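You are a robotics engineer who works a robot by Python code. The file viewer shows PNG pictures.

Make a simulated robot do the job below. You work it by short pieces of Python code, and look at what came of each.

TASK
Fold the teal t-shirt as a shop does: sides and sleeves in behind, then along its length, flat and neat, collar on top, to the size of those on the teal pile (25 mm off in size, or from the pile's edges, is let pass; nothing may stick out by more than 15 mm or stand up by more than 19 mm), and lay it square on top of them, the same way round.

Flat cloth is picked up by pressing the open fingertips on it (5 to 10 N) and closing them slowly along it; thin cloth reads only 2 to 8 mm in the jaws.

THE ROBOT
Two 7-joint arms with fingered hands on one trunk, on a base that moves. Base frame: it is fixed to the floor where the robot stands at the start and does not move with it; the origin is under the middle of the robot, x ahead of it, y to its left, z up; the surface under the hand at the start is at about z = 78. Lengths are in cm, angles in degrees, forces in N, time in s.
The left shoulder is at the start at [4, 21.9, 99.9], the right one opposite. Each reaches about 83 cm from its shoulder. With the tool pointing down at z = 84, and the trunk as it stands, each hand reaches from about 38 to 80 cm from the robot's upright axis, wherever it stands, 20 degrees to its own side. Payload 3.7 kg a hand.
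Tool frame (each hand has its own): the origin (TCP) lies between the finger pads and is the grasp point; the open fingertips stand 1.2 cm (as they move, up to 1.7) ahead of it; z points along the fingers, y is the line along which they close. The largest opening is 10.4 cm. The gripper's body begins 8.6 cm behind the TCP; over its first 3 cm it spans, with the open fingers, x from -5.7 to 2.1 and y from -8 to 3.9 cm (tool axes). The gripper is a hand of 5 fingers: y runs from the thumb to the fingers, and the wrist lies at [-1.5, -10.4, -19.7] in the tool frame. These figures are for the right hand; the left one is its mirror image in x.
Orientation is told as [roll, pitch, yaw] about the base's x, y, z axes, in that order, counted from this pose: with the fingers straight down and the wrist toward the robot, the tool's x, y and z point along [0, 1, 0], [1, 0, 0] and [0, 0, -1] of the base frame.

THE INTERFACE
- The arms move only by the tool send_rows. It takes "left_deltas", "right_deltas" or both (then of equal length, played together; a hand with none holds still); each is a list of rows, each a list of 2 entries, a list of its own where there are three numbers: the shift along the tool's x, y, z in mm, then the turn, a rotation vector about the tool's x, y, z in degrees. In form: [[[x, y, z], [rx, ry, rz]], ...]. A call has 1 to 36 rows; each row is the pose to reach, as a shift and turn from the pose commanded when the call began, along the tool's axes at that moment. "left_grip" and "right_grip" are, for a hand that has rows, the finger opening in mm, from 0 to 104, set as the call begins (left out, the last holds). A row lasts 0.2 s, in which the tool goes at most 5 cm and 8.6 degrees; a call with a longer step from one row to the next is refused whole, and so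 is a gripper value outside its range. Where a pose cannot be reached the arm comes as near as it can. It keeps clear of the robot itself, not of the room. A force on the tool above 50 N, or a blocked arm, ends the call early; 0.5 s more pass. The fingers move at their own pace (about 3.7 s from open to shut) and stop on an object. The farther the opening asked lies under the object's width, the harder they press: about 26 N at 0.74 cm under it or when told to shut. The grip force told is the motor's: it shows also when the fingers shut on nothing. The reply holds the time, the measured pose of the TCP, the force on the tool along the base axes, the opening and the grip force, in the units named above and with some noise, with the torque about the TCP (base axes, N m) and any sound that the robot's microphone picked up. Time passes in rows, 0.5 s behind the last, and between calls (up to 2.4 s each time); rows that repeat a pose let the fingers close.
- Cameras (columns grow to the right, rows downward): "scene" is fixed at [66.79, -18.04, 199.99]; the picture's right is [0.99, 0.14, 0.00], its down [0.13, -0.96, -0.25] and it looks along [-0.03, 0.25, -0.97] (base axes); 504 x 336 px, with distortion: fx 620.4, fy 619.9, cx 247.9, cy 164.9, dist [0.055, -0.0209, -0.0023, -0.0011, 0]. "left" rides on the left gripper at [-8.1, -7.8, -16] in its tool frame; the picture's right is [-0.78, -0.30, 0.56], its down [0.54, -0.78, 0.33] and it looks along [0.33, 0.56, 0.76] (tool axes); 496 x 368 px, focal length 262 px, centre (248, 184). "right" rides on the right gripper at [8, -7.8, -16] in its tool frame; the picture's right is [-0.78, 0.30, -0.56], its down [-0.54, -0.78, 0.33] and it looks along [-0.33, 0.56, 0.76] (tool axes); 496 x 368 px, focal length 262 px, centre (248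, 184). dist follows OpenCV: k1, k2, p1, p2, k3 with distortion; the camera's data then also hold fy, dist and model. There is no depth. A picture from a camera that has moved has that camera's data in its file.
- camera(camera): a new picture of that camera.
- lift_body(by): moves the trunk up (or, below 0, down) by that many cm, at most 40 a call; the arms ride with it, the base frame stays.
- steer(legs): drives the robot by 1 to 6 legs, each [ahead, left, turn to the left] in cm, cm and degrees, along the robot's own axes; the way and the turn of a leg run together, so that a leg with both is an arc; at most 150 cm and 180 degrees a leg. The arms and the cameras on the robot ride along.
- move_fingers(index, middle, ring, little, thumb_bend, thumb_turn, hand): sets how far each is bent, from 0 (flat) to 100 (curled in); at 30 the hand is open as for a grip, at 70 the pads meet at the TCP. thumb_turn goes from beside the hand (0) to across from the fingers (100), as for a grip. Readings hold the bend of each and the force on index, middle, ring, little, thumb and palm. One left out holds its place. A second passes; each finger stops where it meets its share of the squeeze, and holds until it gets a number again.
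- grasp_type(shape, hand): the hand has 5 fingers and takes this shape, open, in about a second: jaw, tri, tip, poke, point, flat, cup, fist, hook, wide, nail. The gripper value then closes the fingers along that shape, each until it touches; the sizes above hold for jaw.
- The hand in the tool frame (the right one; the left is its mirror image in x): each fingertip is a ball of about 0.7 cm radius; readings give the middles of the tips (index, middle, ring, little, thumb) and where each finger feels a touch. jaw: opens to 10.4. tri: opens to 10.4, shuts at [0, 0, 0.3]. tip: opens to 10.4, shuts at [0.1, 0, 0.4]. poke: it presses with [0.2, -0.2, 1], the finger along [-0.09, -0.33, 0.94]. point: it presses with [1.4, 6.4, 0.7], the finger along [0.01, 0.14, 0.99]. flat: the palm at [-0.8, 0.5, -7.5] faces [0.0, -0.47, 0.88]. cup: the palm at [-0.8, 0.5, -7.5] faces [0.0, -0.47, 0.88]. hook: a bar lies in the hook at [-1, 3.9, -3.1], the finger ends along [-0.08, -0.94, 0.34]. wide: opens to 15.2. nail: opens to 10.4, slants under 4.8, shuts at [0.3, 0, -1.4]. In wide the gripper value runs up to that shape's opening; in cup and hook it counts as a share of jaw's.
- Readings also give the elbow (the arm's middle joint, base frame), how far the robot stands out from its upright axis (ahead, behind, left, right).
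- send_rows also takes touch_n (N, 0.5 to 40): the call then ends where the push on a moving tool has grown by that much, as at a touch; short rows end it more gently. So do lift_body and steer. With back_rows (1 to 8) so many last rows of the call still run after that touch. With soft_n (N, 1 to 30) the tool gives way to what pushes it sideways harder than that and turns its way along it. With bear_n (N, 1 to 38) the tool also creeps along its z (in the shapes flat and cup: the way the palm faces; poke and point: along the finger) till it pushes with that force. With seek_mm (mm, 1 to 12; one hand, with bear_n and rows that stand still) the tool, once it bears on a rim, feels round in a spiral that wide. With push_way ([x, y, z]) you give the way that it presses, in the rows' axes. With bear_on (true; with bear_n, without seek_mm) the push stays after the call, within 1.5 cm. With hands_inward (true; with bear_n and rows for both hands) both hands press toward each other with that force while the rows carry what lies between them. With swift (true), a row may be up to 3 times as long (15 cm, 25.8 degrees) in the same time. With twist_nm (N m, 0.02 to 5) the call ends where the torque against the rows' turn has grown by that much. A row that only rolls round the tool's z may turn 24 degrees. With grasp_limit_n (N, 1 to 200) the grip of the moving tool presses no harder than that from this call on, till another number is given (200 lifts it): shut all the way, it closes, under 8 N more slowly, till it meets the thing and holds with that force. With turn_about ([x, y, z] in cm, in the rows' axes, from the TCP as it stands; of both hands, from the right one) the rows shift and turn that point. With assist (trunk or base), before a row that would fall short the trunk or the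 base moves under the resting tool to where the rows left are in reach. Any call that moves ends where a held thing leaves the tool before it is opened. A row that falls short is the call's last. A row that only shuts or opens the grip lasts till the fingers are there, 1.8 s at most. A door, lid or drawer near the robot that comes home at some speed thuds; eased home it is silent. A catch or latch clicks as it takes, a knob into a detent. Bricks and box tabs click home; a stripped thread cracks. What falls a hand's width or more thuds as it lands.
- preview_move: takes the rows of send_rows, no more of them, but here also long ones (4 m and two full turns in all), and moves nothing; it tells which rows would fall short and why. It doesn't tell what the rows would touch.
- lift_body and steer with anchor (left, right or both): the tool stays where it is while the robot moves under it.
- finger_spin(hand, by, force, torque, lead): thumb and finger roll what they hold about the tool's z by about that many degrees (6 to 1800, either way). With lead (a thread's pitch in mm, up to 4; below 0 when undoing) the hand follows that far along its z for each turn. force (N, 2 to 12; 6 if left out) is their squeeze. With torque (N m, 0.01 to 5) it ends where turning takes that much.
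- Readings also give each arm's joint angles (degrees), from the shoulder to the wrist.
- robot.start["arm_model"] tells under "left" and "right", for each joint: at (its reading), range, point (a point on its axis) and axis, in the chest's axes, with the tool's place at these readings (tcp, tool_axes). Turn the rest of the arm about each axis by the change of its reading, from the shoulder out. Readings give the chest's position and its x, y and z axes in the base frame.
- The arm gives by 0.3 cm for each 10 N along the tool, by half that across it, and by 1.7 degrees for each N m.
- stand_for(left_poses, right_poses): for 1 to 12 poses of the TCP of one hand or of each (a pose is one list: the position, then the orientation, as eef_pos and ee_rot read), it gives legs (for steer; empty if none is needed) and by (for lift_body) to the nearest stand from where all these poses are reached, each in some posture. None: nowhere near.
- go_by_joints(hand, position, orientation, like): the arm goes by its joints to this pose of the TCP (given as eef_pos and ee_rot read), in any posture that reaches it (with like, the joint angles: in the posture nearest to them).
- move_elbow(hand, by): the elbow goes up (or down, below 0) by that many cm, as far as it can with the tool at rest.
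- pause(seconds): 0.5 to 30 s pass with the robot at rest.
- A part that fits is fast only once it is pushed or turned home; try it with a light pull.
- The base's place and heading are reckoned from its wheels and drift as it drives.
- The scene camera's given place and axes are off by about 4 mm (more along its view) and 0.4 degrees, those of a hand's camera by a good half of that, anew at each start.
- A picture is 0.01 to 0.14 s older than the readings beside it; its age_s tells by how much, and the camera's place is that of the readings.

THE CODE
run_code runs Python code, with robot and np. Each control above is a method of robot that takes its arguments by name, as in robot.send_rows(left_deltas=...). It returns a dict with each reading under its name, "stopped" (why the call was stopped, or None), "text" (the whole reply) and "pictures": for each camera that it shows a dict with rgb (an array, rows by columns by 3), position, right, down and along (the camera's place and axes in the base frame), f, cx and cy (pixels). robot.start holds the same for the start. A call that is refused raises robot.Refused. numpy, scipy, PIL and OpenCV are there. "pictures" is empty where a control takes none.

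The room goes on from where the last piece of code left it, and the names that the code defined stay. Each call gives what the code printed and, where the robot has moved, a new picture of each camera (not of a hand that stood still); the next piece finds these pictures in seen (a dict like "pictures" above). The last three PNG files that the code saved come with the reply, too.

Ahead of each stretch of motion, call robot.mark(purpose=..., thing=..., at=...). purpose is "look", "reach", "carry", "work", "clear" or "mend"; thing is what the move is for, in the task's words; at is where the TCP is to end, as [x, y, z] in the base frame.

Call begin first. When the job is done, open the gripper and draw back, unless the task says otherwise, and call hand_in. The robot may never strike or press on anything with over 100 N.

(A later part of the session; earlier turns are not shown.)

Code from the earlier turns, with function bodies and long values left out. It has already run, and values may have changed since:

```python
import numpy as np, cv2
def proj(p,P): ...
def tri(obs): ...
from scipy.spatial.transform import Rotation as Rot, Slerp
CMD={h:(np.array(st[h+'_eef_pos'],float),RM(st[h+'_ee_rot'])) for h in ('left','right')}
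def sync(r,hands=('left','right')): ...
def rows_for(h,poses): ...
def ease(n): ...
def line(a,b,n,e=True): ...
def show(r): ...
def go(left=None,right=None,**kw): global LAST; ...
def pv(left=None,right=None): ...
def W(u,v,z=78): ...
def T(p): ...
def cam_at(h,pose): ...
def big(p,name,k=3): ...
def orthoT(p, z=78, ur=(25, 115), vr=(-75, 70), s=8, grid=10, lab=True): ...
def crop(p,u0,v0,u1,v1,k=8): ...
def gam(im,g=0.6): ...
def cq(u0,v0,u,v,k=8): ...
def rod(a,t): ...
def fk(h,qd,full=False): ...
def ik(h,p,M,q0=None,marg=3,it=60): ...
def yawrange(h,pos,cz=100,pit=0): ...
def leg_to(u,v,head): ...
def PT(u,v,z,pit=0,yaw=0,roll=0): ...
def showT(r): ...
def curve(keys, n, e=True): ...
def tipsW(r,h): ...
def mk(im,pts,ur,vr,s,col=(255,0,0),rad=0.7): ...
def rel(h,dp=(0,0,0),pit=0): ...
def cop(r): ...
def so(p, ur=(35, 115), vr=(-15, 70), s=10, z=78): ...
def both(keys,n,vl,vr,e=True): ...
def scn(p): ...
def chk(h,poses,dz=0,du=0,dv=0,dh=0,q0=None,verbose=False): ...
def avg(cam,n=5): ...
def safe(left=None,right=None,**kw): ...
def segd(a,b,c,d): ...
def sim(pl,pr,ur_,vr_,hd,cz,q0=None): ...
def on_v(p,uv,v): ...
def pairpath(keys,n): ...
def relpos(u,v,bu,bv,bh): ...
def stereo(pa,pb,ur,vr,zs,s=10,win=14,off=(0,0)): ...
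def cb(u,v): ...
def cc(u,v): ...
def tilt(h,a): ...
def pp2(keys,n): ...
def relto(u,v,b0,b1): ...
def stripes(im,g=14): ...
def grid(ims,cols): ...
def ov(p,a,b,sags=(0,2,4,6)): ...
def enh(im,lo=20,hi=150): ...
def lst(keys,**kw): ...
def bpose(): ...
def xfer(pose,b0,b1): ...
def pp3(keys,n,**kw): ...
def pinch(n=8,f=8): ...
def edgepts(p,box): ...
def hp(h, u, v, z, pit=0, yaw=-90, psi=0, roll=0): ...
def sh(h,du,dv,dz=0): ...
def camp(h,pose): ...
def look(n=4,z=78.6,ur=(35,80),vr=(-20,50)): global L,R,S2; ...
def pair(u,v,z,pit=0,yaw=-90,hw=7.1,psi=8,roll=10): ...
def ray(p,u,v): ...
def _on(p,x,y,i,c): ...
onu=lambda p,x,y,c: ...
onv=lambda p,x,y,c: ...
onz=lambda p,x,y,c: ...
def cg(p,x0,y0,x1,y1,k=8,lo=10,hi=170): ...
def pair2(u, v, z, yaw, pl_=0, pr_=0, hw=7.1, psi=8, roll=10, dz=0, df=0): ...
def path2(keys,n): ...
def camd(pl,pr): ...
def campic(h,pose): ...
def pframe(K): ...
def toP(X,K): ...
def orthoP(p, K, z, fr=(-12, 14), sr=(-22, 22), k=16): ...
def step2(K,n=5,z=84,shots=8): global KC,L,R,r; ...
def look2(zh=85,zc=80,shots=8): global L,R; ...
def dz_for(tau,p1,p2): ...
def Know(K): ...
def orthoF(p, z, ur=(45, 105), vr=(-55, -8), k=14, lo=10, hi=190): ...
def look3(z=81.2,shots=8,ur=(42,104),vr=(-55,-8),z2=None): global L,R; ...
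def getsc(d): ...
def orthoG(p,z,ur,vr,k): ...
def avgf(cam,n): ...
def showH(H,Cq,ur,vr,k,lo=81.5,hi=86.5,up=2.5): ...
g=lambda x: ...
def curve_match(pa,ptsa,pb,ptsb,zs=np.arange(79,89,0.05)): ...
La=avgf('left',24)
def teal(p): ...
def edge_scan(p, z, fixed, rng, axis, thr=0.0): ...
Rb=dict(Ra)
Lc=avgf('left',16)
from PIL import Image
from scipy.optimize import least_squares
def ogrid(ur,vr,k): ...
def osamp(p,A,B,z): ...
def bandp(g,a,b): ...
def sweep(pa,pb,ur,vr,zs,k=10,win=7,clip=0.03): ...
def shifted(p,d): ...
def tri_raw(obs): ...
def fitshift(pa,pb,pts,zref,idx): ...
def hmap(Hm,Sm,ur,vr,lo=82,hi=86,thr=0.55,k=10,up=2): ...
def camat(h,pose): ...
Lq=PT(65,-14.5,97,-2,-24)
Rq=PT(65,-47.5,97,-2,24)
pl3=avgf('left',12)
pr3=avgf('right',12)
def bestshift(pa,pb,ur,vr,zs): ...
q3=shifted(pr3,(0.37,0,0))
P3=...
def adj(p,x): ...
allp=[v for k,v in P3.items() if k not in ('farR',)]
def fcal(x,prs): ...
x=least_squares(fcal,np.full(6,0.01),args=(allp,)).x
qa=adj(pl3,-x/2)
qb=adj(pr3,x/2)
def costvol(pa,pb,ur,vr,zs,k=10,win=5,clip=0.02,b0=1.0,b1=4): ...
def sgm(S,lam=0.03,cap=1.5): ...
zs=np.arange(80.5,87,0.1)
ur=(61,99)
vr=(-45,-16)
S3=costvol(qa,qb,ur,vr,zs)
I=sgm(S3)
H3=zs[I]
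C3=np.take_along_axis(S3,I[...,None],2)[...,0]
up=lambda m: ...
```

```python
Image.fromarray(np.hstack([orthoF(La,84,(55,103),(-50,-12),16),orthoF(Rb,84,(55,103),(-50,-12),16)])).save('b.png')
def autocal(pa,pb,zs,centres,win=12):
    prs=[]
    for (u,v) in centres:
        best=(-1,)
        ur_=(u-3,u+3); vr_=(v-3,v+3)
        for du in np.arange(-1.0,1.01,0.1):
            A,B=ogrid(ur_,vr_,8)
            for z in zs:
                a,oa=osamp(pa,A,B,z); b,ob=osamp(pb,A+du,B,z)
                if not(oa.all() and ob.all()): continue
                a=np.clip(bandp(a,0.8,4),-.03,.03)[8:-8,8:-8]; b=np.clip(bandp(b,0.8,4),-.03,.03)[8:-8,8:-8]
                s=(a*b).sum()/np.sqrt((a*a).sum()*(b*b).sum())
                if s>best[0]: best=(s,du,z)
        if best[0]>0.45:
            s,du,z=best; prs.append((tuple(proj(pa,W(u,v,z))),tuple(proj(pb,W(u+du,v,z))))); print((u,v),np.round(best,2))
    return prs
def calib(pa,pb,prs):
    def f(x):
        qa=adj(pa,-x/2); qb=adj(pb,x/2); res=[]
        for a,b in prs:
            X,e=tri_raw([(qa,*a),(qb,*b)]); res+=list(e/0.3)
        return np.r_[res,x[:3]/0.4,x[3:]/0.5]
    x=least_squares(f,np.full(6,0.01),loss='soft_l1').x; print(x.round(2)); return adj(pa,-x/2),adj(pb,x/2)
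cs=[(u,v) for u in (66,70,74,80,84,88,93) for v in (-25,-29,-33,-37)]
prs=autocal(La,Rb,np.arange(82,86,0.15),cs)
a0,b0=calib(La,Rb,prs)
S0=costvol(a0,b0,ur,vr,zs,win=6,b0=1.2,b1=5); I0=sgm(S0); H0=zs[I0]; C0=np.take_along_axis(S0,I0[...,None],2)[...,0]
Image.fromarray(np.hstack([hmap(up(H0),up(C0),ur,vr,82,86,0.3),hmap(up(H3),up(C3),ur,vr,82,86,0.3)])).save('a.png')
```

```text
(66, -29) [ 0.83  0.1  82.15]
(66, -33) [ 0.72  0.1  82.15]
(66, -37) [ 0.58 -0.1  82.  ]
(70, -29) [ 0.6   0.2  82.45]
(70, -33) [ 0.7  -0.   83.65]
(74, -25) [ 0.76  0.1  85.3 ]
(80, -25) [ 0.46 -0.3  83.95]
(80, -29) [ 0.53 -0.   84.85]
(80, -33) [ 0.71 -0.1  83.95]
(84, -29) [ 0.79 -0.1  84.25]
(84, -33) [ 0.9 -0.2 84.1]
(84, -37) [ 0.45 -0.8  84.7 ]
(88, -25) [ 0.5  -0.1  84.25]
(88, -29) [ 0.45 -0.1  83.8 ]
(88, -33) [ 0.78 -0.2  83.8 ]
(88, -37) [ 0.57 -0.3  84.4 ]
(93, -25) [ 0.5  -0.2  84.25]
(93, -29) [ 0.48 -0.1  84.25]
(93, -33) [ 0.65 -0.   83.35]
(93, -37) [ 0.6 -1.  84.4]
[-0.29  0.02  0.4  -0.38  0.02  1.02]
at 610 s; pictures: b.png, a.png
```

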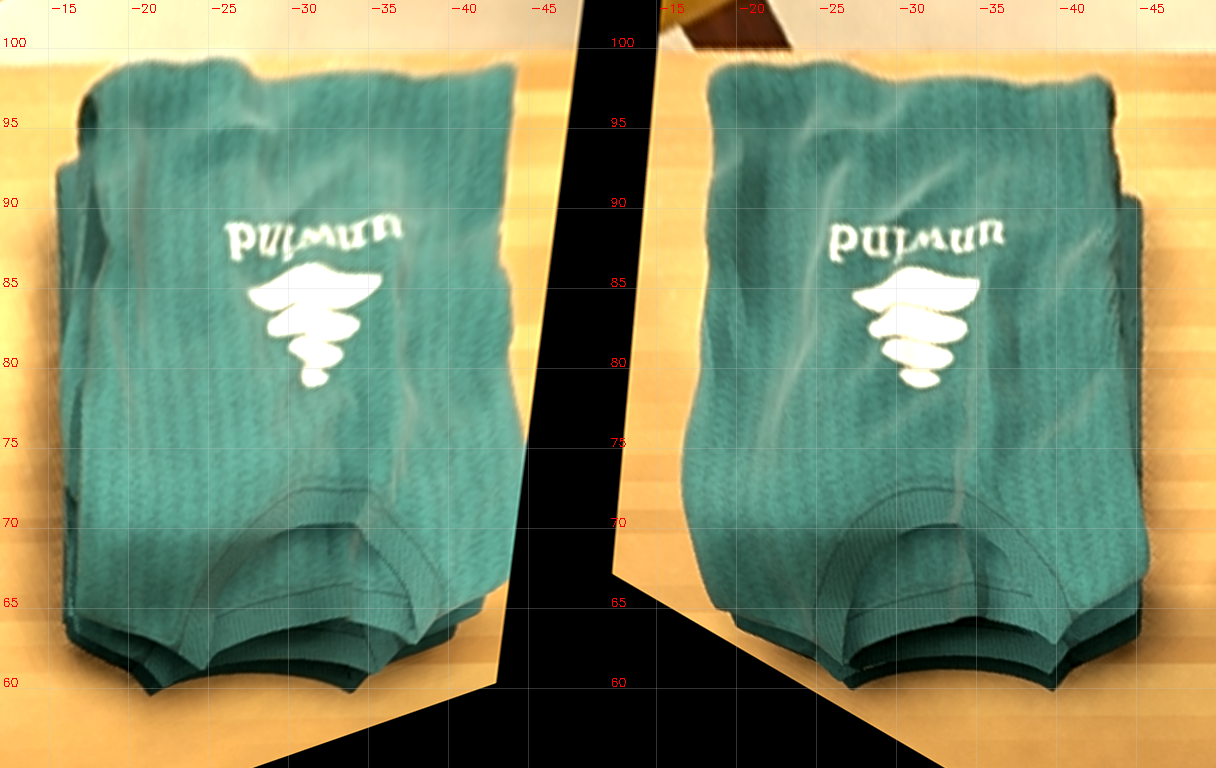

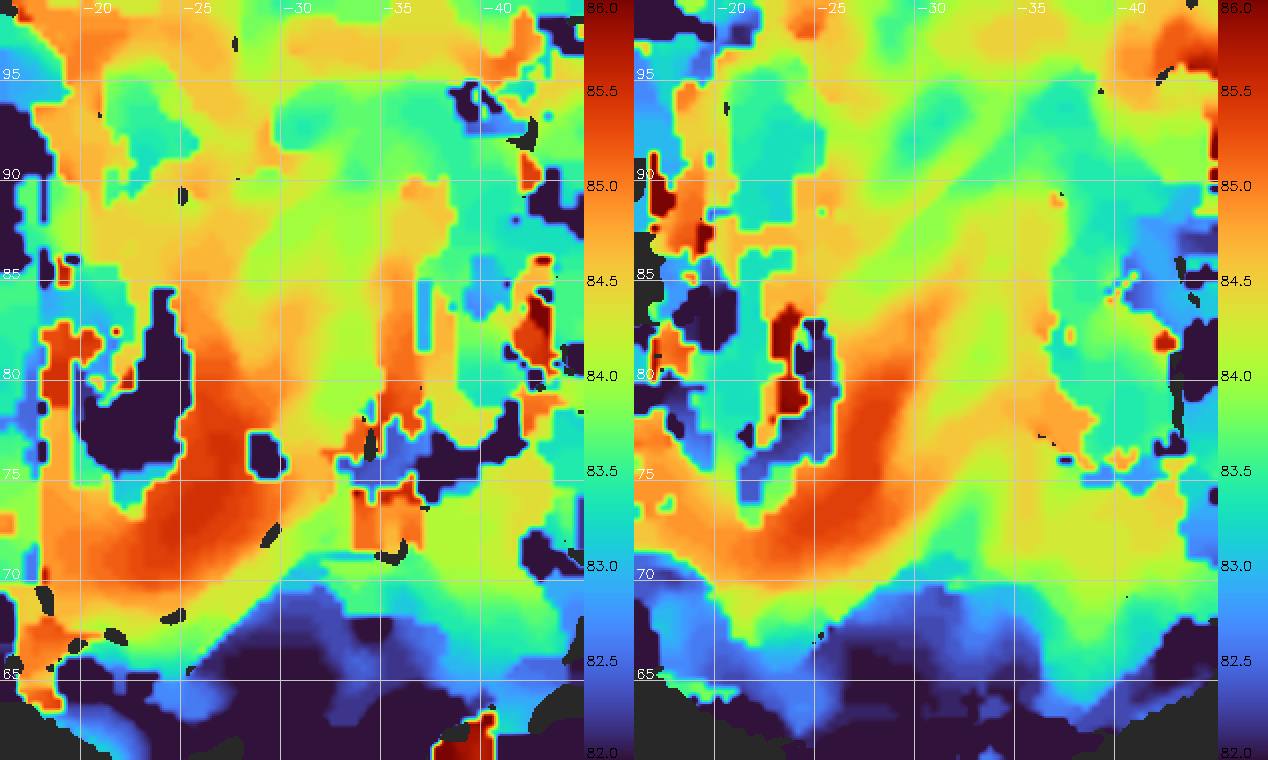

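```python
def FP(h,u,v,z,tilt,yaw,roll=0):
    # flat hand: the point under the middle of the fingertips lies at (u,v,z); fingers slope down by tilt
    M=PT(0,0,0,-28+tilt,yaw,roll)[1]; s=1 if h=='right' else -1
    tip=np.array([-1.0*s,10.3,-1.4])
    return (W(u,v,z)-M@tip,M)
for yl,yr in ((-15,25),(-25,20),(-10,15)):
    Lf=FP('left',81,-28,83.8,4,yl); Rf=FP('right',96,-40,83.8,6,yr)
    Lh=(Lf[0]+W(0,0,5),Lf[1]); Rh=(Rf[0]+W(0,0,5),Rf[1])
    lp=curve([CMD['left'],Lh,Lf],16); rp=curve([CMD['right'],Rh,Rf],16)
    print(yl,yr,T(Lf[0]).round(1),T(Rf[0]).round(1),'cams',T(camp('left',Lf)).round(1),T(camp('right',Rf)).round(1))
    print(robot.preview_move(left_deltas=rows_for('left',lp),right_deltas=rows_for('right',rp))['text'][:700])
print([ (j['range']) for j in robot.start['arm_model']['left']['joints']] if 'joints' in robot.start['arm_model']['left'] else robot.start['arm_model']['left'])
```

```text
-15 25 [ 72.2 -26.7  78.3] [ 87.4 -42.9  78.6] cams [ 57.  -30.9  89.8] [ 72.  -41.2  90.6]
every row is in reach
left fingertips at the last pose, as now bent (base frame): [[63.6, -52.3, 80.3], [64.6, -50.9, 80.2], [65.4, -49.5, 80.5], [65.5, -47.7, 82.2], [55.3, -46.1, 75.8]]
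right fingertips at the last pose, as now bent (base frame): [[73.8, -67.8, 80.3], [73.9, -69.5, 80.3], [73.9, -71.1, 80.7], [73.3, -72.8, 82.1], [63.8, -69.5, 76.4]]
-25 20 [ 72.6 -25.2  78.3] [ 87.2 -42.1  78.6] cams [ 56.8 -26.7  89.8] [ 72.  -39.2  90.6]
every row is in reach
left fingertips at the last pose, as now bent (base frame): [[63.8, -51.7, 80.3], [65.0, -50.5, 80.2], [66.1, -49.2, 80.5], [66.5, -47.4, 82.2], [56.6, -44.1, 75.8]]
right fingertips at the last pose, as now bent (base frame): [[73.9, -67.5, 80.3], [73.9, -69.2, 80.3], [73.8, -70.8, 80.7], [73.0, -72.4, 82.1], [63.8, -68.3, 76.4]]
-10 15 [ 72.1 -27.4  78.3] [ 87.  -41.4  78.6] cams [ 57.3 -33.   89.8] [ 72.2 -37.1  90.6]
every row is in reach
left fingertips at the last pose, as now bent (base frame): [[63.6, -52.7, 80.3], [64.5, -51.2, 80.2], [65.1, -49.7, 80.5], [65.1, -47.9, 82.2], [54.7, -47.2, 75.8]]
right fingertips at the last pose, as now bent (base frame): [[74.0, -67.2, 80.3], [73.9, -68.9, 80.3], [73.6, -70.5, 80.7], [72.7, -72.0, 82.1], [64.0, -67.1, 76.4]]
{'at': [103.03, 35.73, -64.77, 82.66, 69.53, -97.94, 41.66], 'range': [[-66.0, 170.0], [-23.0, 147.0], [-147.0, 147.0], [2.0, 144.0], [-164.0, 164.0], [-115.0, 115.0], [-172.0, 172.0]], 'point': [[3.83, 15.08, 0.06], [3.83, 21.93, 0.06], [11.35, 27.49, 1.82], [29.74, 38.99, 6.98], [36.03, 34.21, 12.4], [46.29, 21.19, 23.43], [49.58, 21.2, 19.02]], 'axis': [[0.0, -1.0, 0.0001], [-0.2271, 0.0001, 0.9739], [-0.7906, -0.584, -0.1842], [0.4478, -0.3461, -0.8244], [-0.5153, 0.6537, -0.5543], [-0.528, -0.7515, -0.3955], [-0.5974, -0.0023, 0.8019]], 'slides': [False, False, False, False, False, False, False], 'tcp': [56.63, 19.72, 3.66], 'tool_axes': [[-0.0067, 1.0, -0.0021], [1.0, 0.0067, -0.0055], [-0.0055, -0.0022, -1.0]]}
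at 610 s; pictures: scene
```

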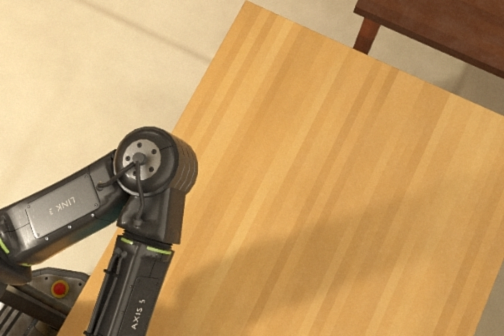

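```python
Lf=FP('left',81,-28,83.8,4,-15)
robot.mark(purpose='reach',thing='teal t-shirt: the hump left of the collar and the far right corner, to pat them flat',at=[float(x) for x in Lf[0]+W(0,0,3)])
r=robot.grasp_type(shape='flat',hand='left'); r=robot.grasp_type(shape='flat',hand='right'); LAST=r
print(r['text'][:2500])
n=np.array([0,-0.47,0.88]); f=np.array([0,0.88,0.47])
for h in ('left','right'):
    t=np.array(r[h+'_fingertips']); print(h,t, ((t-[0,0.5,-7.5])@n).round(1), ((t-[0,0.5,-7.5])@f).round(1))
```

```text
time: 612.2
left_eef_pos: [56.76, -34.92, 96.95]
left_ee_rot: [0.0, -2.1, -43.0]
left_wrist_force: [0.6, 0.4, -0.6]
left_ft_torque: [-0.09, 0.05, -0.05]
left_finger_gap: 0.0
left_grasp_force: 0.0
left_shape: flat
left_bend: [1.0, 1.0, 0.0, 0.0, 32.0, 0.0]
left_finger forces: [0.0, 0.0, 0.0, 0.0, 0.0, 0.0]
left_fingertips: [[-1.07, 9.3, -2.11], [1.12, 10.56, -1.86], [3.31, 9.69, -2.35], [5.48, 7.6, -3.73], [-4.07, 5.67, -4.67]]
left_joint angles: [121.4, 57.0, -113.0, 136.6, 68.2, -61.5, 67.6]
left_elbow: [51.82, 2.78, 120.61]
right_eef_pos: [46.1, -66.09, 97.01]
right_ee_rot: [0.1, -1.9, 5.0]
right_wrist_force: [1.3, 0.9, 0.0]
right_ft_torque: [-0.11, 0.15, -0.04]
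right_finger_gap: 9.6
right_grasp_force: 0.1
right_shape: flat
right_bend: [1.0, 3.0, 4.0, 6.0, 33.0, 13.0]
right_finger forces: [0.1, 0.0, 0.0, 0.0, 0.0, 0.0]
right_fingertips: [[1.13, 9.53, -2.29], [-1.16, 10.18, -1.46], [-3.18, 9.28, -1.89], [-5.34, 7.16, -3.05], [4.65, 5.29, -4.54]]
right_joint angles: [98.5, 65.6, -88.6, 129.2, -105.6, 63.6, -139.6]
right_elbow: [11.6, -86.01, 113.71]
trunk travel left (down, up): [-35.1, 12.0]
robot x, y, heading: [14.11, -33.13, -23.2]
stands out: [53.0, 37.0, 54.0, 56.0]
chest position: [14.33, -32.77, 111.34]
chest axes: [[0.9184, -0.3956, -0.0012], [0.3956, 0.9184, 0.0002], [0.001, -0.0006, 1.0]]
left [[-1.07  9.3  -2.11]
 [ 1.12 10.56 -1.86]
 [ 3.31  9.69 -2.35]
 [ 5.48  7.6  -3.73]
 [-4.07  5.67 -4.67]] [ 0.6  0.2  0.2 -0.   0.1] [10.3 11.5 10.5  8.   5.9]
right [[ 1.13  9.53 -2.29]
 [-1.16 10.18 -1.46]
 [-3.18  9.28 -1.89]
 [-5.34  7.16 -3.05]
 [ 4.65  5.29 -4.54]] [0.3 0.8 0.8 0.8 0.4] [10.4 11.4 10.4  8.   5.6]
at 612 s; pictures: scene, left
```

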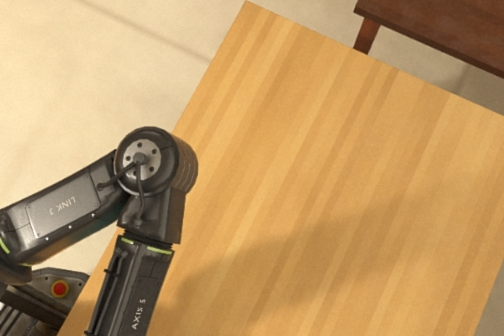

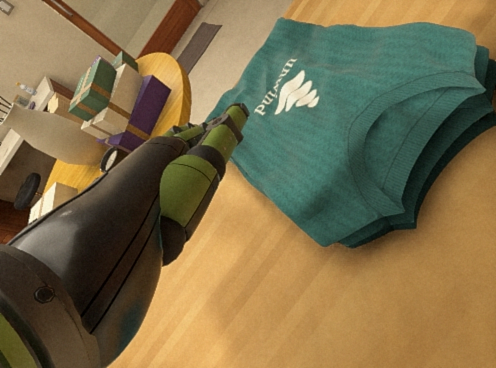

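```python
Lh=FP('left',81.5,-27.3,86.6,0,-15); Rh=FP('right',96.8,-41.0,86.6,3,20)
lp=curve([CMD['left'],(Lh[0]+W(-1,1,4),Lh[1]),Lh],14); rp=curve([CMD['right'],(Rh[0]+W(-2,-0.5,4),Rh[1]),Rh],14)
print(min(camd(lp,rp)),T(camp('left',Lh)).round(1),T(camp('right',Rh)).round(1))
pts_=np.array([[0,10.3,-1.2],[0,0.5,-7.5],[0,-5.2,-10.0]])
print([min(round(float((p[0]+p[1]@q)[2]),1) for p in lp) for q in pts_],[min(round(float((p[0]+p[1]@q)[2]),1) for p in rp) for q in pts_])
r=safe(left=lp,right=rp,touch_n=8) if False else safe(left=lp,right=rp)
showT(r)
print(np.array([T(x) for x in tipsW(r,'left')]).round(1))
print(np.array([T(x) for x in tipsW(r,'right')]).round(1))
pl4=avgf('left',5); pr4=avgf('right',5)
Image.fromarray(np.hstack([pl4['rgb'],pr4['rgb']])).resize((1736,644),Image.LANCZOS).save('a.png')
```

```text
18.4 [ 57.1 -30.1  91. ] [ 72.5 -40.3  92.2]
[86.4, 87.4, 86.9] [86.4, 88.0, 87.8]
t 616.0 stopped None
left [ 73.08 -26.17  80.51] [ -0.1 -27.6 -14.9] F [ 0.8  1.  -0.1] gap 0.0 gf 0.1 ff [0.1, 0.1, 0.0, 0.0, 0.0, 0.0] q [83.3, 26.7, -121.0, 118.0, -1.1, -77.2, 113.3] elb [ 59.   6. 107.]
right [ 88.32 -43.04  81.01] [  0.1 -24.9  19.8] F [ 0.7  0.9 -0.3] gap 0.0 gf 0.0 ff [0.1, 0.0, 0.0, 0.0, 0.0, 0.0] q [67.7, 37.7, -86.5, 82.7, -155.8, 25.9, -122.9] elb [ 49. -68. 101.]
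base [ 24.1 -26.7] -4.2 chest [ 24.4 -26.4 111.3] out [75.0, 37.0, 42.0, 47.0]
[[ 79.8 -29.1  86.7]
 [ 81.6 -27.3  87. ]
 [ 81.2 -24.9  87.1]
 [ 79.3 -22.2  87.3]
 [ 74.8 -30.8  87.3]]
[[ 95.1 -39.3  86.9]
 [ 97.  -41.1  87.2]
 [ 96.9 -43.5  87.2]
 [ 95.2 -46.4  87.3]
 [ 89.8 -38.2  87.7]]
at 616 s; pictures: scene, right, left, a.png
```

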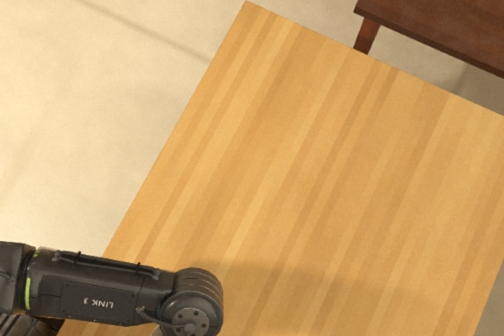

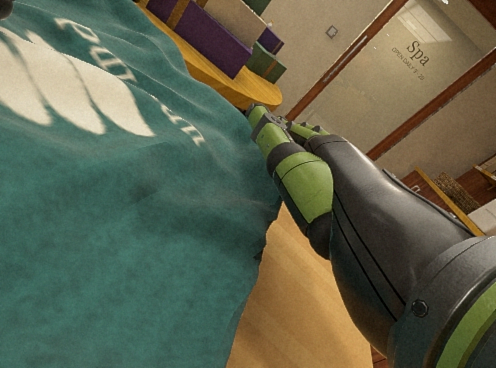

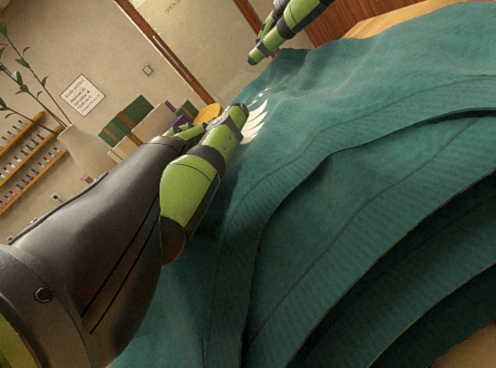

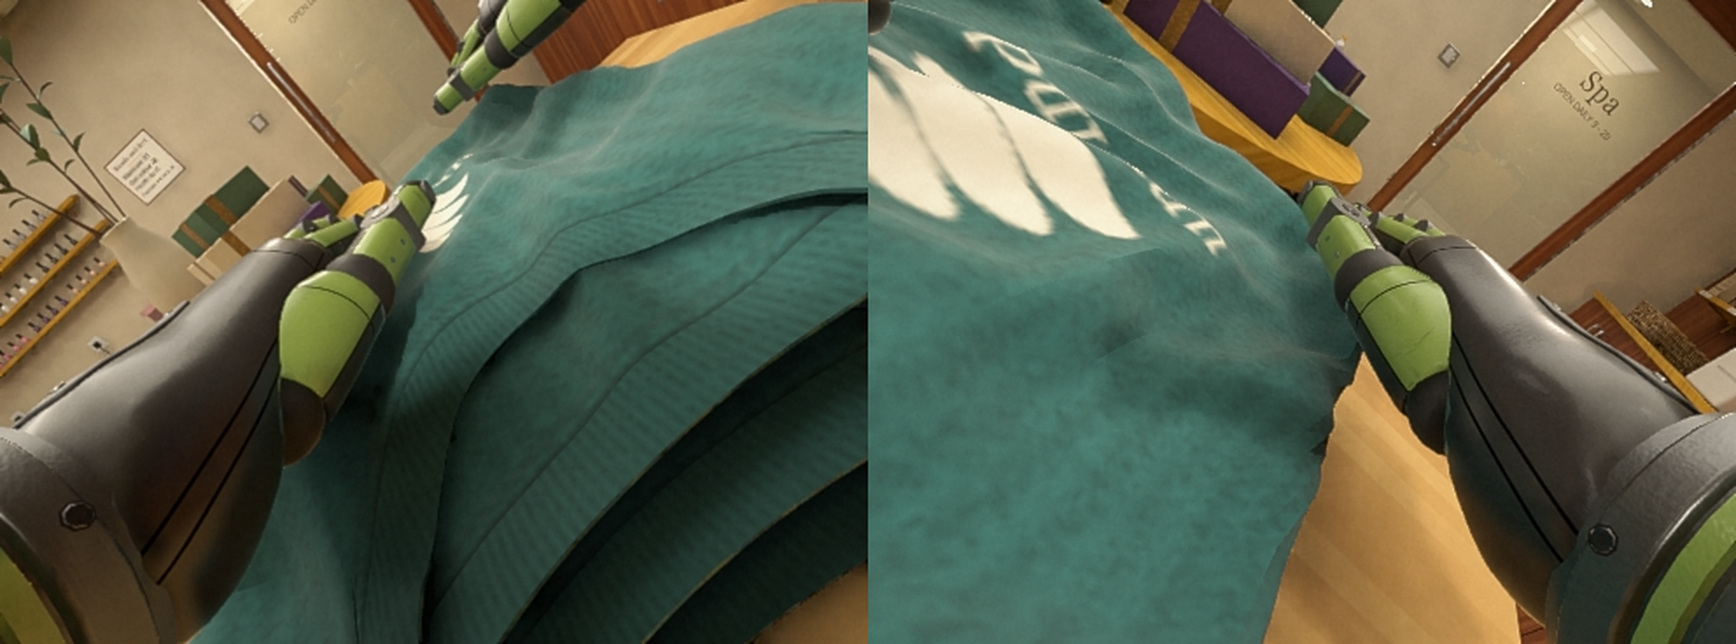

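```python
robot.mark(purpose='work',thing='teal t-shirt: pat it flat',at=[float(x) for x in CMD['left'][0]+W(0,0,-3)])
l1=sh('left',0,0,-1.0); r1=sh('right',-0.3,0.5,-1.0)
lp=line(CMD['left'],l1,3)+[l1]*13; rp=line(CMD['right'],r1,3)+[r1]*13
r=go(left=lp,right=rp,bear_n=10); showT(r)
print(np.array([T(x) for x in tipsW(r,'left')]).round(1))
print(np.array([T(x) for x in tipsW(r,'right')]).round(1))
print(r['left_ft_torque'],r['right_ft_torque'])
pl5=avgf('left',4); pr5=avgf('right',4)
Image.fromarray(np.hstack([pl5['rgb'],pr5['rgb']])).resize((1736,644),Image.LANCZOS).save('a.png')
```

```text
t 619.7 stopped None
left [ 73.11 -26.26  76.42] [ -0.2 -28.9 -14.8] F [ 1.7  0.4 10.2] gap 9.6 gf 0.0 ff [0.0, 0.0, 0.1, 0.0, 0.0, 0.0] q [76.7, 25.4, -122.0, 111.9, -8.2, -76.1, 115.6] elb [ 59.   5. 104.]
right [ 87.9  -42.45  76.69] [  0.4 -26.   19.9] F [2.1 1.2 9.7] gap 9.6 gf 0.0 ff [0.0, 0.1, 0.1, 0.1, 0.0, 0.0] q [59.7, 35.0, -82.1, 78.0, -165.0, 22.2, -120.0] elb [ 49. -67.  98.]
base [ 24.1 -26.7] -4.2 chest [ 24.1 -26.3 111.3] out [74.0, 37.0, 41.0, 46.0]
[[ 79.8 -29.3  83.3]
 [ 81.5 -27.3  83.1]
 [ 81.1 -25.   83.3]
 [ 79.3 -22.2  83.2]
 [ 74.7 -30.9  83.4]]
[[ 94.7 -38.7  83.2]
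 [ 96.4 -40.4  83.2]
 [ 96.3 -42.8  83.2]
 [ 94.6 -45.9  83. ]
 [ 89.4 -37.7  83.5]]
[-0.22, -0.09, -0.17] [0.01, -0.31, -0.05]
at 621 s; pictures: scene, right, left, a.png
```

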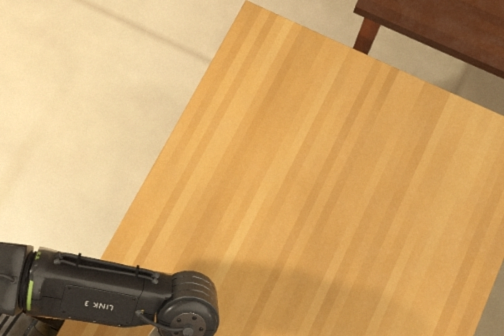

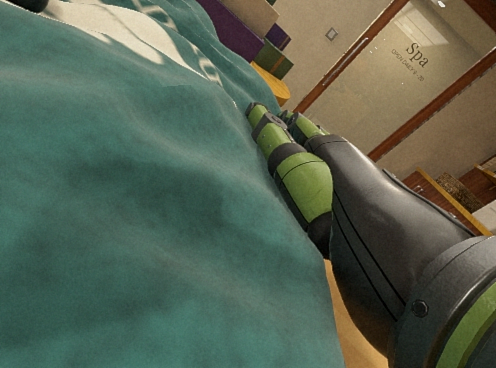

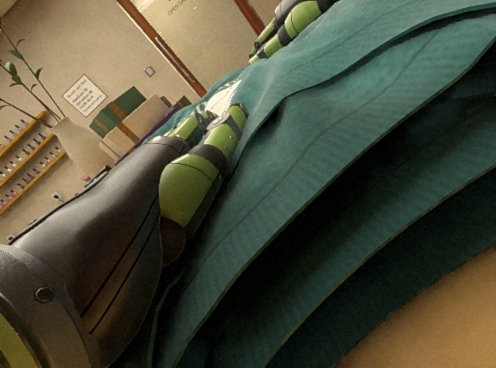

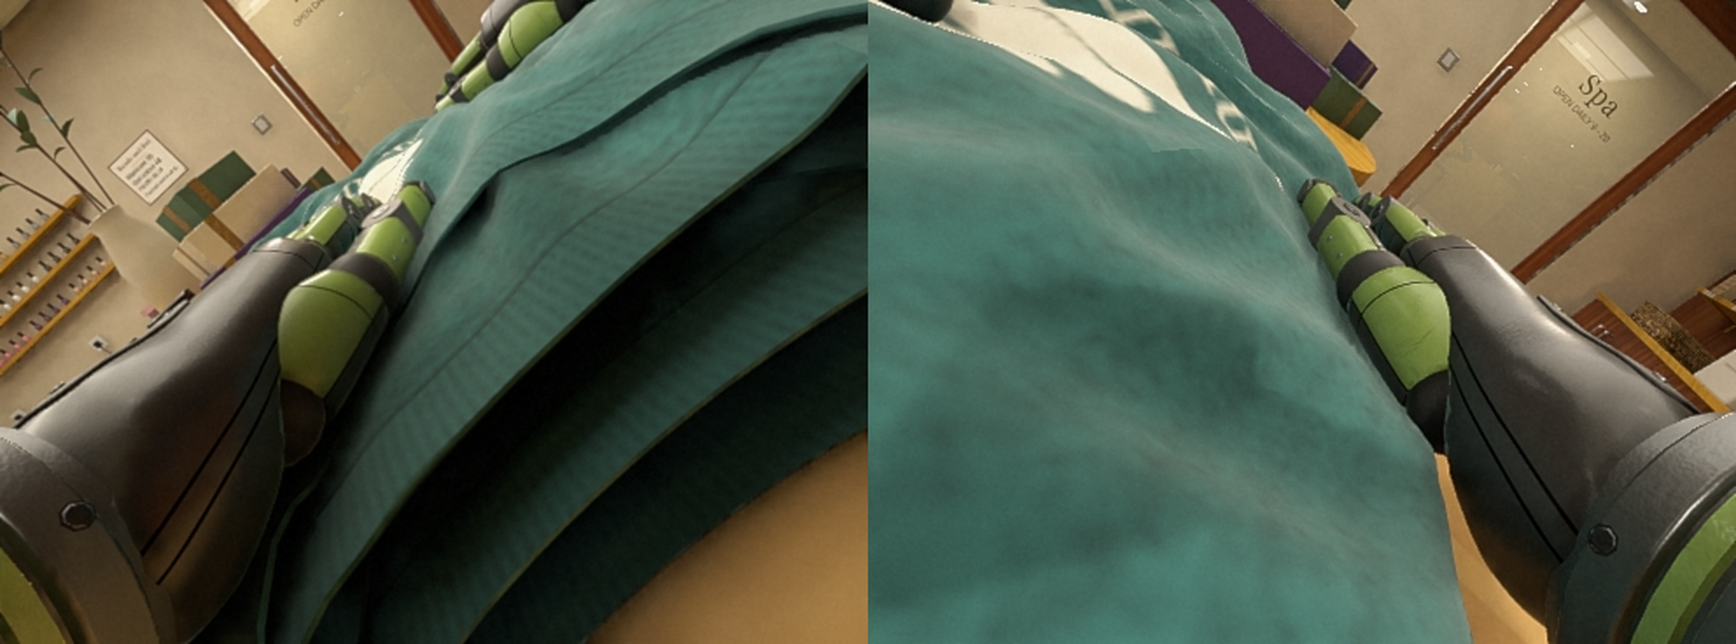

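```python
robot.mark(purpose='clear',thing='teal t-shirt on the pile',at=[float(x) for x in Lq[0]])
def away(h,Q,n=18):
    return curve([CMD[h],sh(h,0,0,2.5),sh(h,-0.2,0,6.0),Q],n)
lp=away('left',Lq); rp=away('right',Rq)
print(min(camd(lp,rp)))
r=safe(left=lp,right=rp); showT(r)
if r['stopped'] and 'left the tool' in r['stopped']:
    lp=curve([CMD['left'],sh('left',-0.2,0,2.5),Lq],14); rp=curve([CMD['right'],sh('right',-0.2,0,2.5),Rq],14)
    r=safe(left=lp,right=rp); showT(r)
pl6=avgf('left',12); pr6=avgf('right',12)
Image.fromarray(np.hstack([pl6['rgb'],pr6['rgb']])).resize((1736,644),Image.LANCZOS).save('a.png')
Image.fromarray(np.hstack([orthoF(pl6,84,(55,103),(-50,-12),16),orthoF(pr6,84,(55,103),(-50,-12),16)])).save('b.png')
a6=adj(pl6,-x/2); b6=adj(pr6,x/2)
S6=costvol(a6,b6,ur,vr,zs); I6=sgm(S6); H6=zs[I6]; C6=np.take_along_axis(S6,I6[...,None],2)[...,0]
Image.fromarray(np.hstack([hmap(up(H3),up(C3),ur,vr,82,86,0.3),hmap(up(H6),up(C6),ur,vr,82,86,0.3)])).save('c.png')
```

```text
17.4
t 625.3 stopped None
left [ 65.32 -14.51  96.62] [ -0.1  -1.1 -24. ] F [ 0.2  0.3 -0.5] gap 9.6 gf 0.0 ff [0.0, 0.1, 0.0, 0.0, 0.0, 0.0] q [119.4, 56.8, -111.6, 135.5, 68.7, -62.0, 66.4] elb [ 48.  19. 120.]
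right [ 65.22 -47.37  96.56] [-0.3 -1.2 23.8] F [ 0.8  0.9 -0.1] gap 0.0 gf 0.1 ff [0.0, 0.0, 0.1, 0.1, 0.0, 0.0] q [93.0, 64.6, -83.1, 128.9, -107.0, 66.5, -139.7] elb [ 40. -77. 112.]
base [ 24.1 -26.7] -4.2 chest [ 24.2 -26.3 111.4] out [54.0, 37.0, 54.0, 56.0]
at 625 s; pictures: scene, right, left, a.png, b.png, c.png
```

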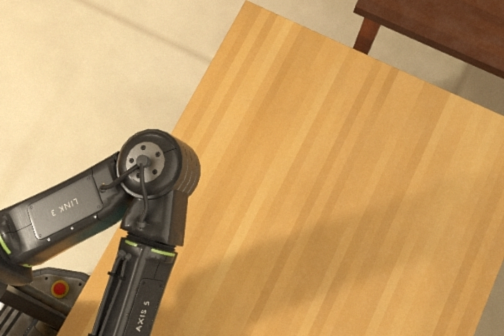

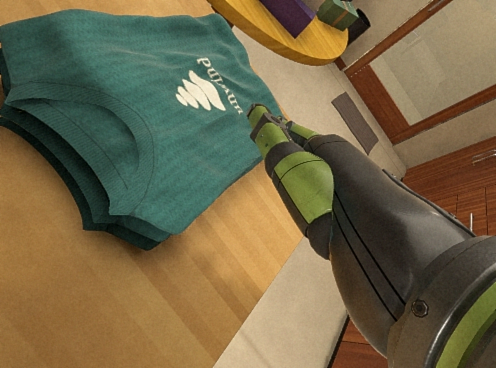

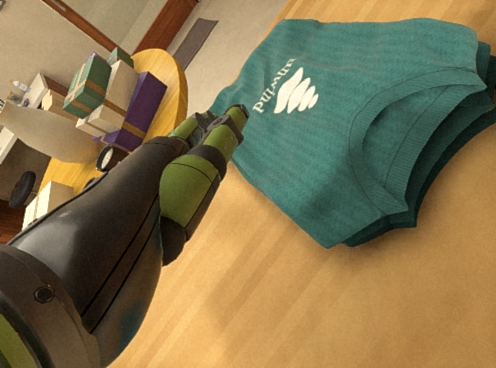

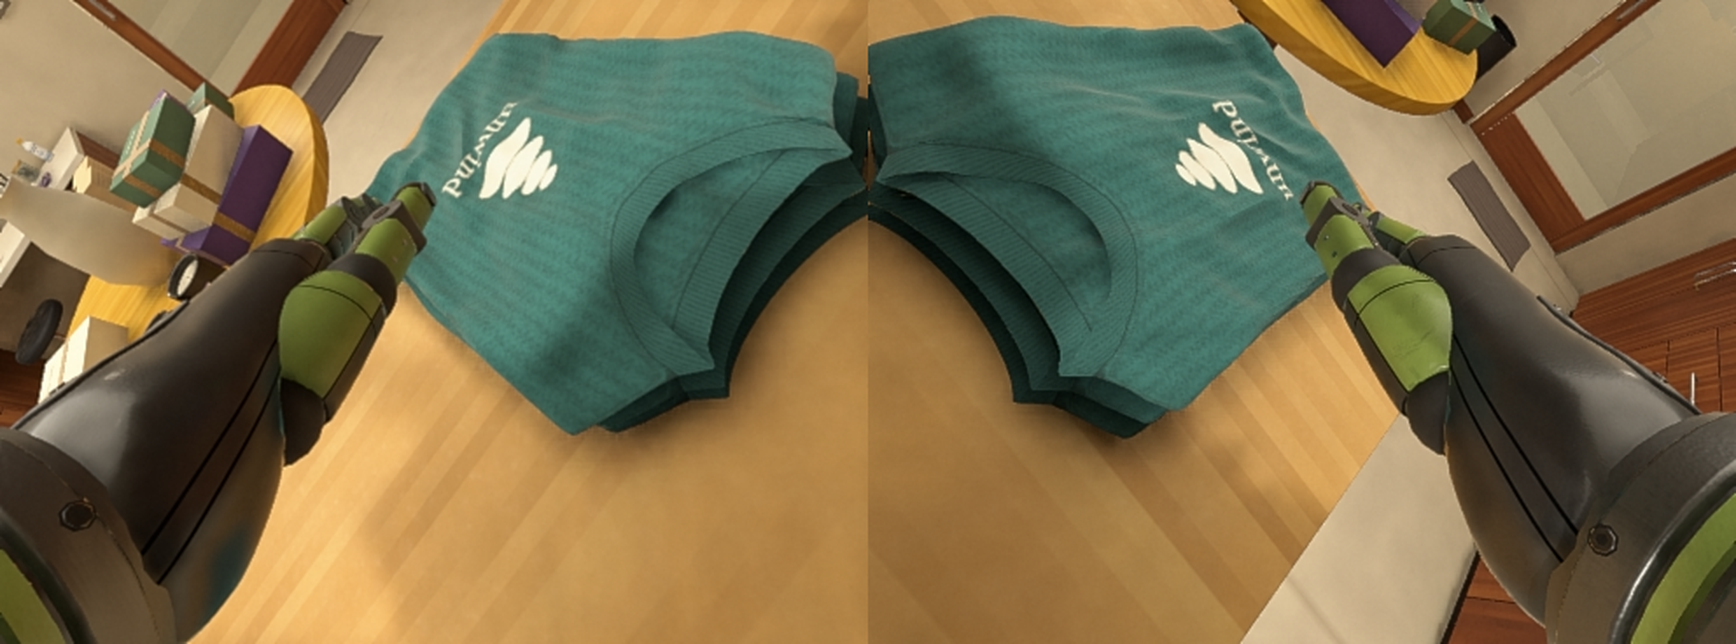

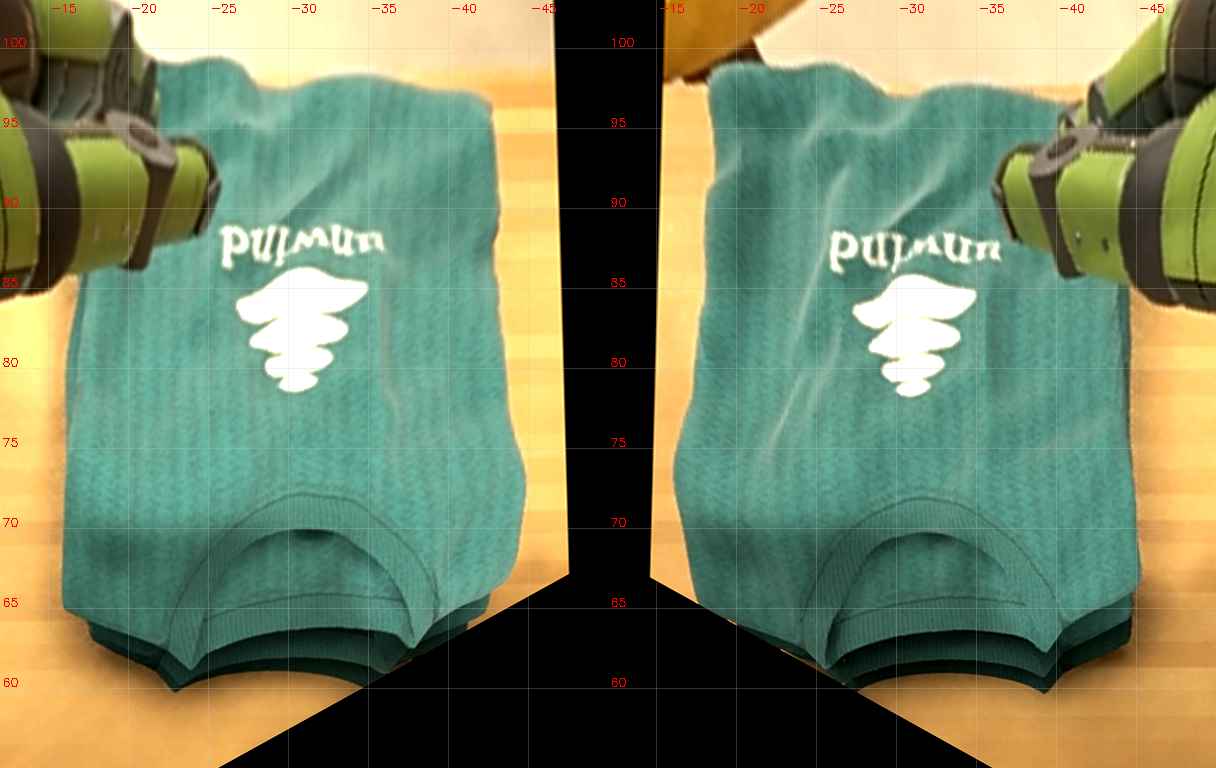

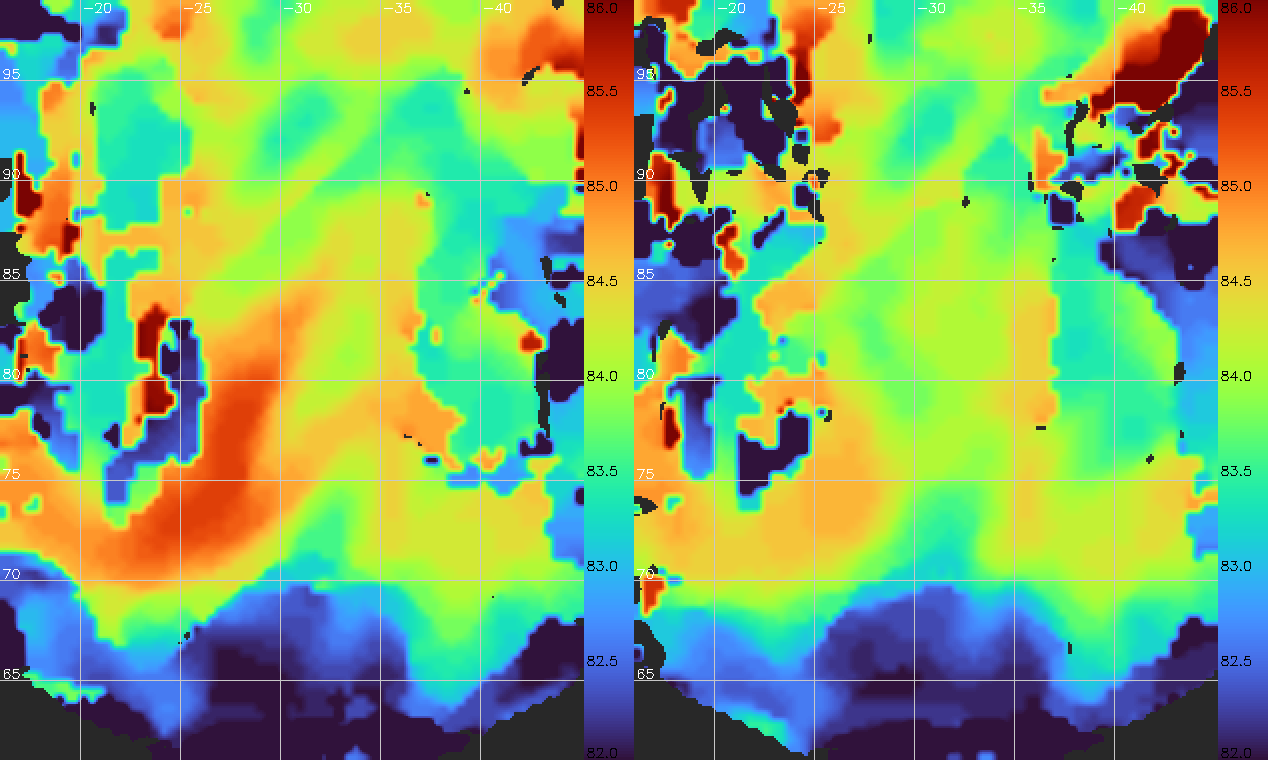

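```python
Lh=FP('left',96.6,-22.6,86.0,3,-3)
robot.mark(purpose='reach',thing='teal t-shirt: far left corner, to pat it flat',at=[float(x) for x in Lh[0]])
lp=curve([CMD['left'],(Lh[0]+W(-2,0.5,5),Lh[1]),Lh],16)
print([min(round(float((p[0]+p[1]@q)[2]),1) for p in lp) for q in pts_],T(camp('left',Lh)).round(1))
r=safe(left=lp); showT(r)
print(np.array([T(x) for x in tipsW(r,'left')]).round(1))
if not r['stopped'] and np.linalg.norm(np.array(r['left_eef_pos'])-Lh[0])<0.6:
    robot.mark(purpose='work',thing='teal t-shirt: pat it flat',at=[float(x) for x in CMD['left'][0]+W(0,0,-3.5)])
    l1=sh('left',0,0,-1.0)
    r=go(left=line(CMD['left'],l1,3)+[l1]*13,bear_n=10); showT(r)
    print(np.array([T(x) for x in tipsW(r,'left')]).round(1))
pr7=avgf('right',4)
Image.fromarray(cg(pr7,0,0,306,260,4,5,200)).save('a.png')
```

```text
[85.8, 87.4, 87.2] [ 73.6 -30.4  91.6]
t 629.0 stopped None
left [ 87.9  -23.1   79.58] [  0.3 -24.2  -3.3] F [ 0.6  1.  -0.4] gap 9.6 gf 0.0 ff [0.0, 0.0, 0.1, 0.0, 0.0, 0.0] q [83.3, 22.1, -115.1, 86.7, 13.3, -59.6, 106.9] elb [ 60.   3. 107.]
right [ 65.18 -47.4   96.56] [-0.2 -1.2 23.8] F [0.5 1.  0. ] gap 0.0 gf 0.1 ff [0.0, 0.0, 0.1, 0.1, 0.0, 0.0] q [93.0, 64.7, -83.1, 129.2, -107.1, 66.5, -139.5] elb [ 40. -77. 113.]
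base [ 24.1 -26.7] -4.2 chest [ 24.3 -26.4 111.6] out [73.0, 37.0, 40.0, 56.0]
[[ 95.6 -24.8  85.7]
 [ 96.8 -22.5  85.6]
 [ 96.  -20.3  85.8]
 [ 93.6 -17.9  86.1]
 [ 90.9 -27.3  86.1]]
at 629 s; pictures: scene, left, a.png
```

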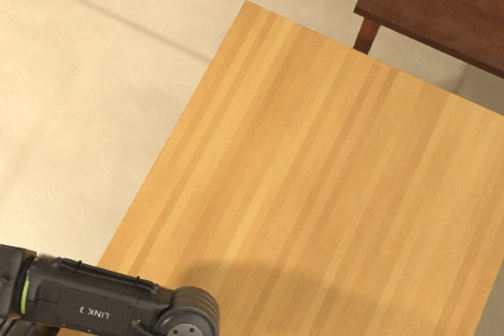

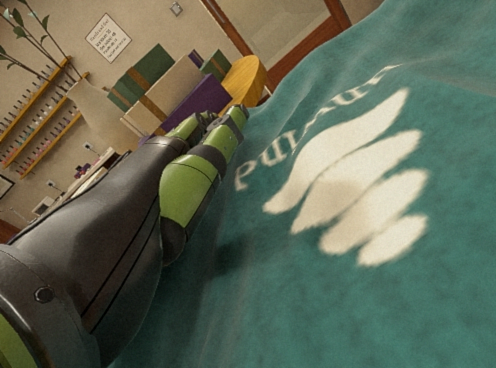

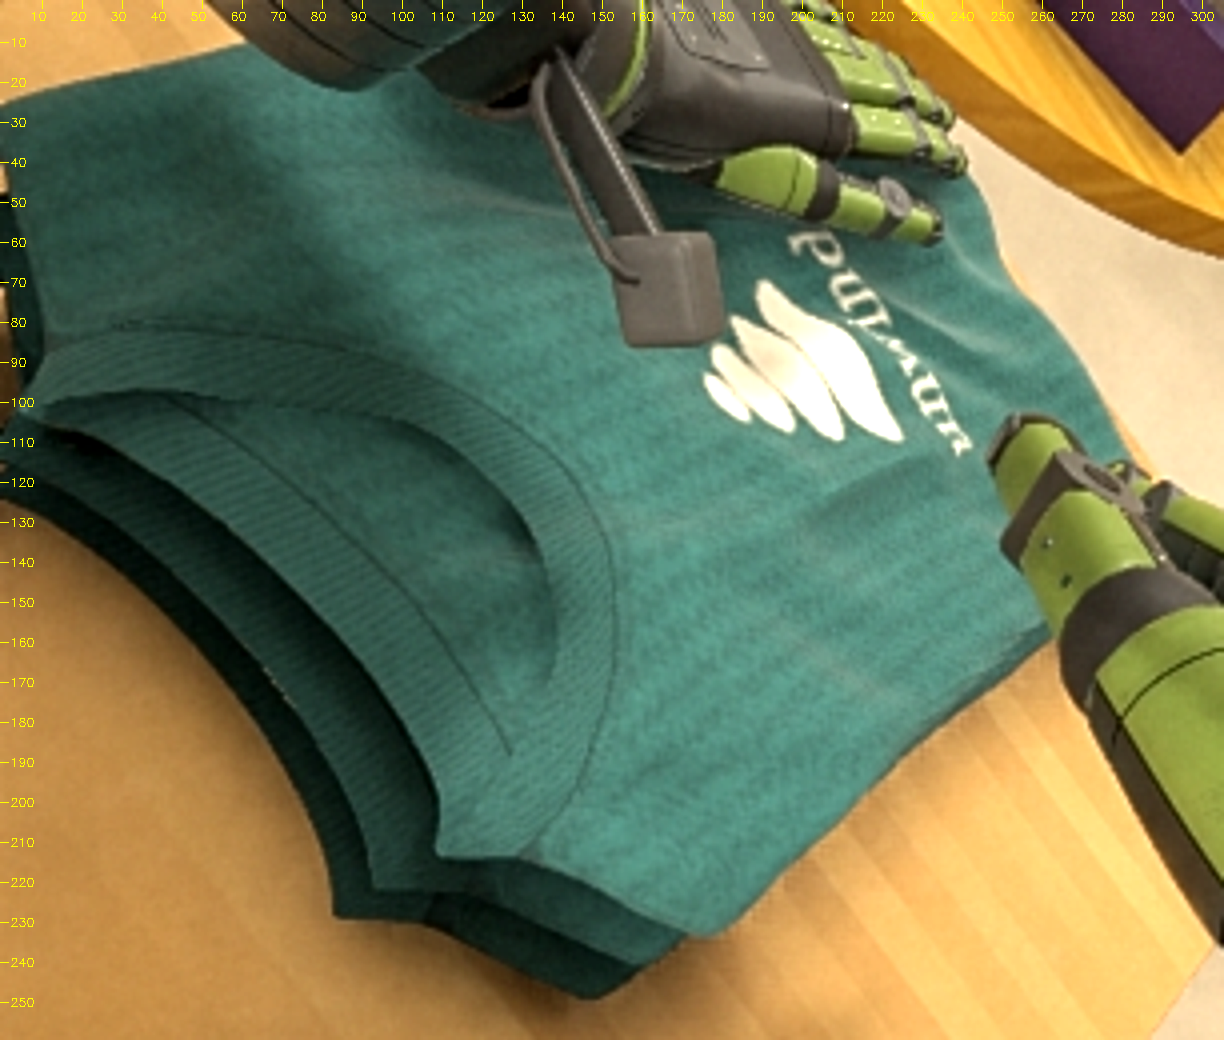

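```python
Image.fromarray(np.hstack([orthoF(Lc,83.3,(80,104),(-50,-10),18),orthoF(La,81,(80,104),(-50,-10),18)])).save('a.png')
Image.fromarray(cg(Lc,0,0,496,368,3,5,220)).save('b.png')
for v in (-18,-20,-22,-24,-26,-28,-30,-32,-34,-36,-38,-40,-42): print(v,edge_scan(Lc,83.3,v,(93,103),0))
```

```text
-18 97.6
-20 98.0
-22 98.2
-24 98.3
-26 98.7
-28 98.6
-30 None
-32 None
-34 None
-36 None
-38 None
-40 None
-42 None
at 629 s; pictures: a.png, b.png
```

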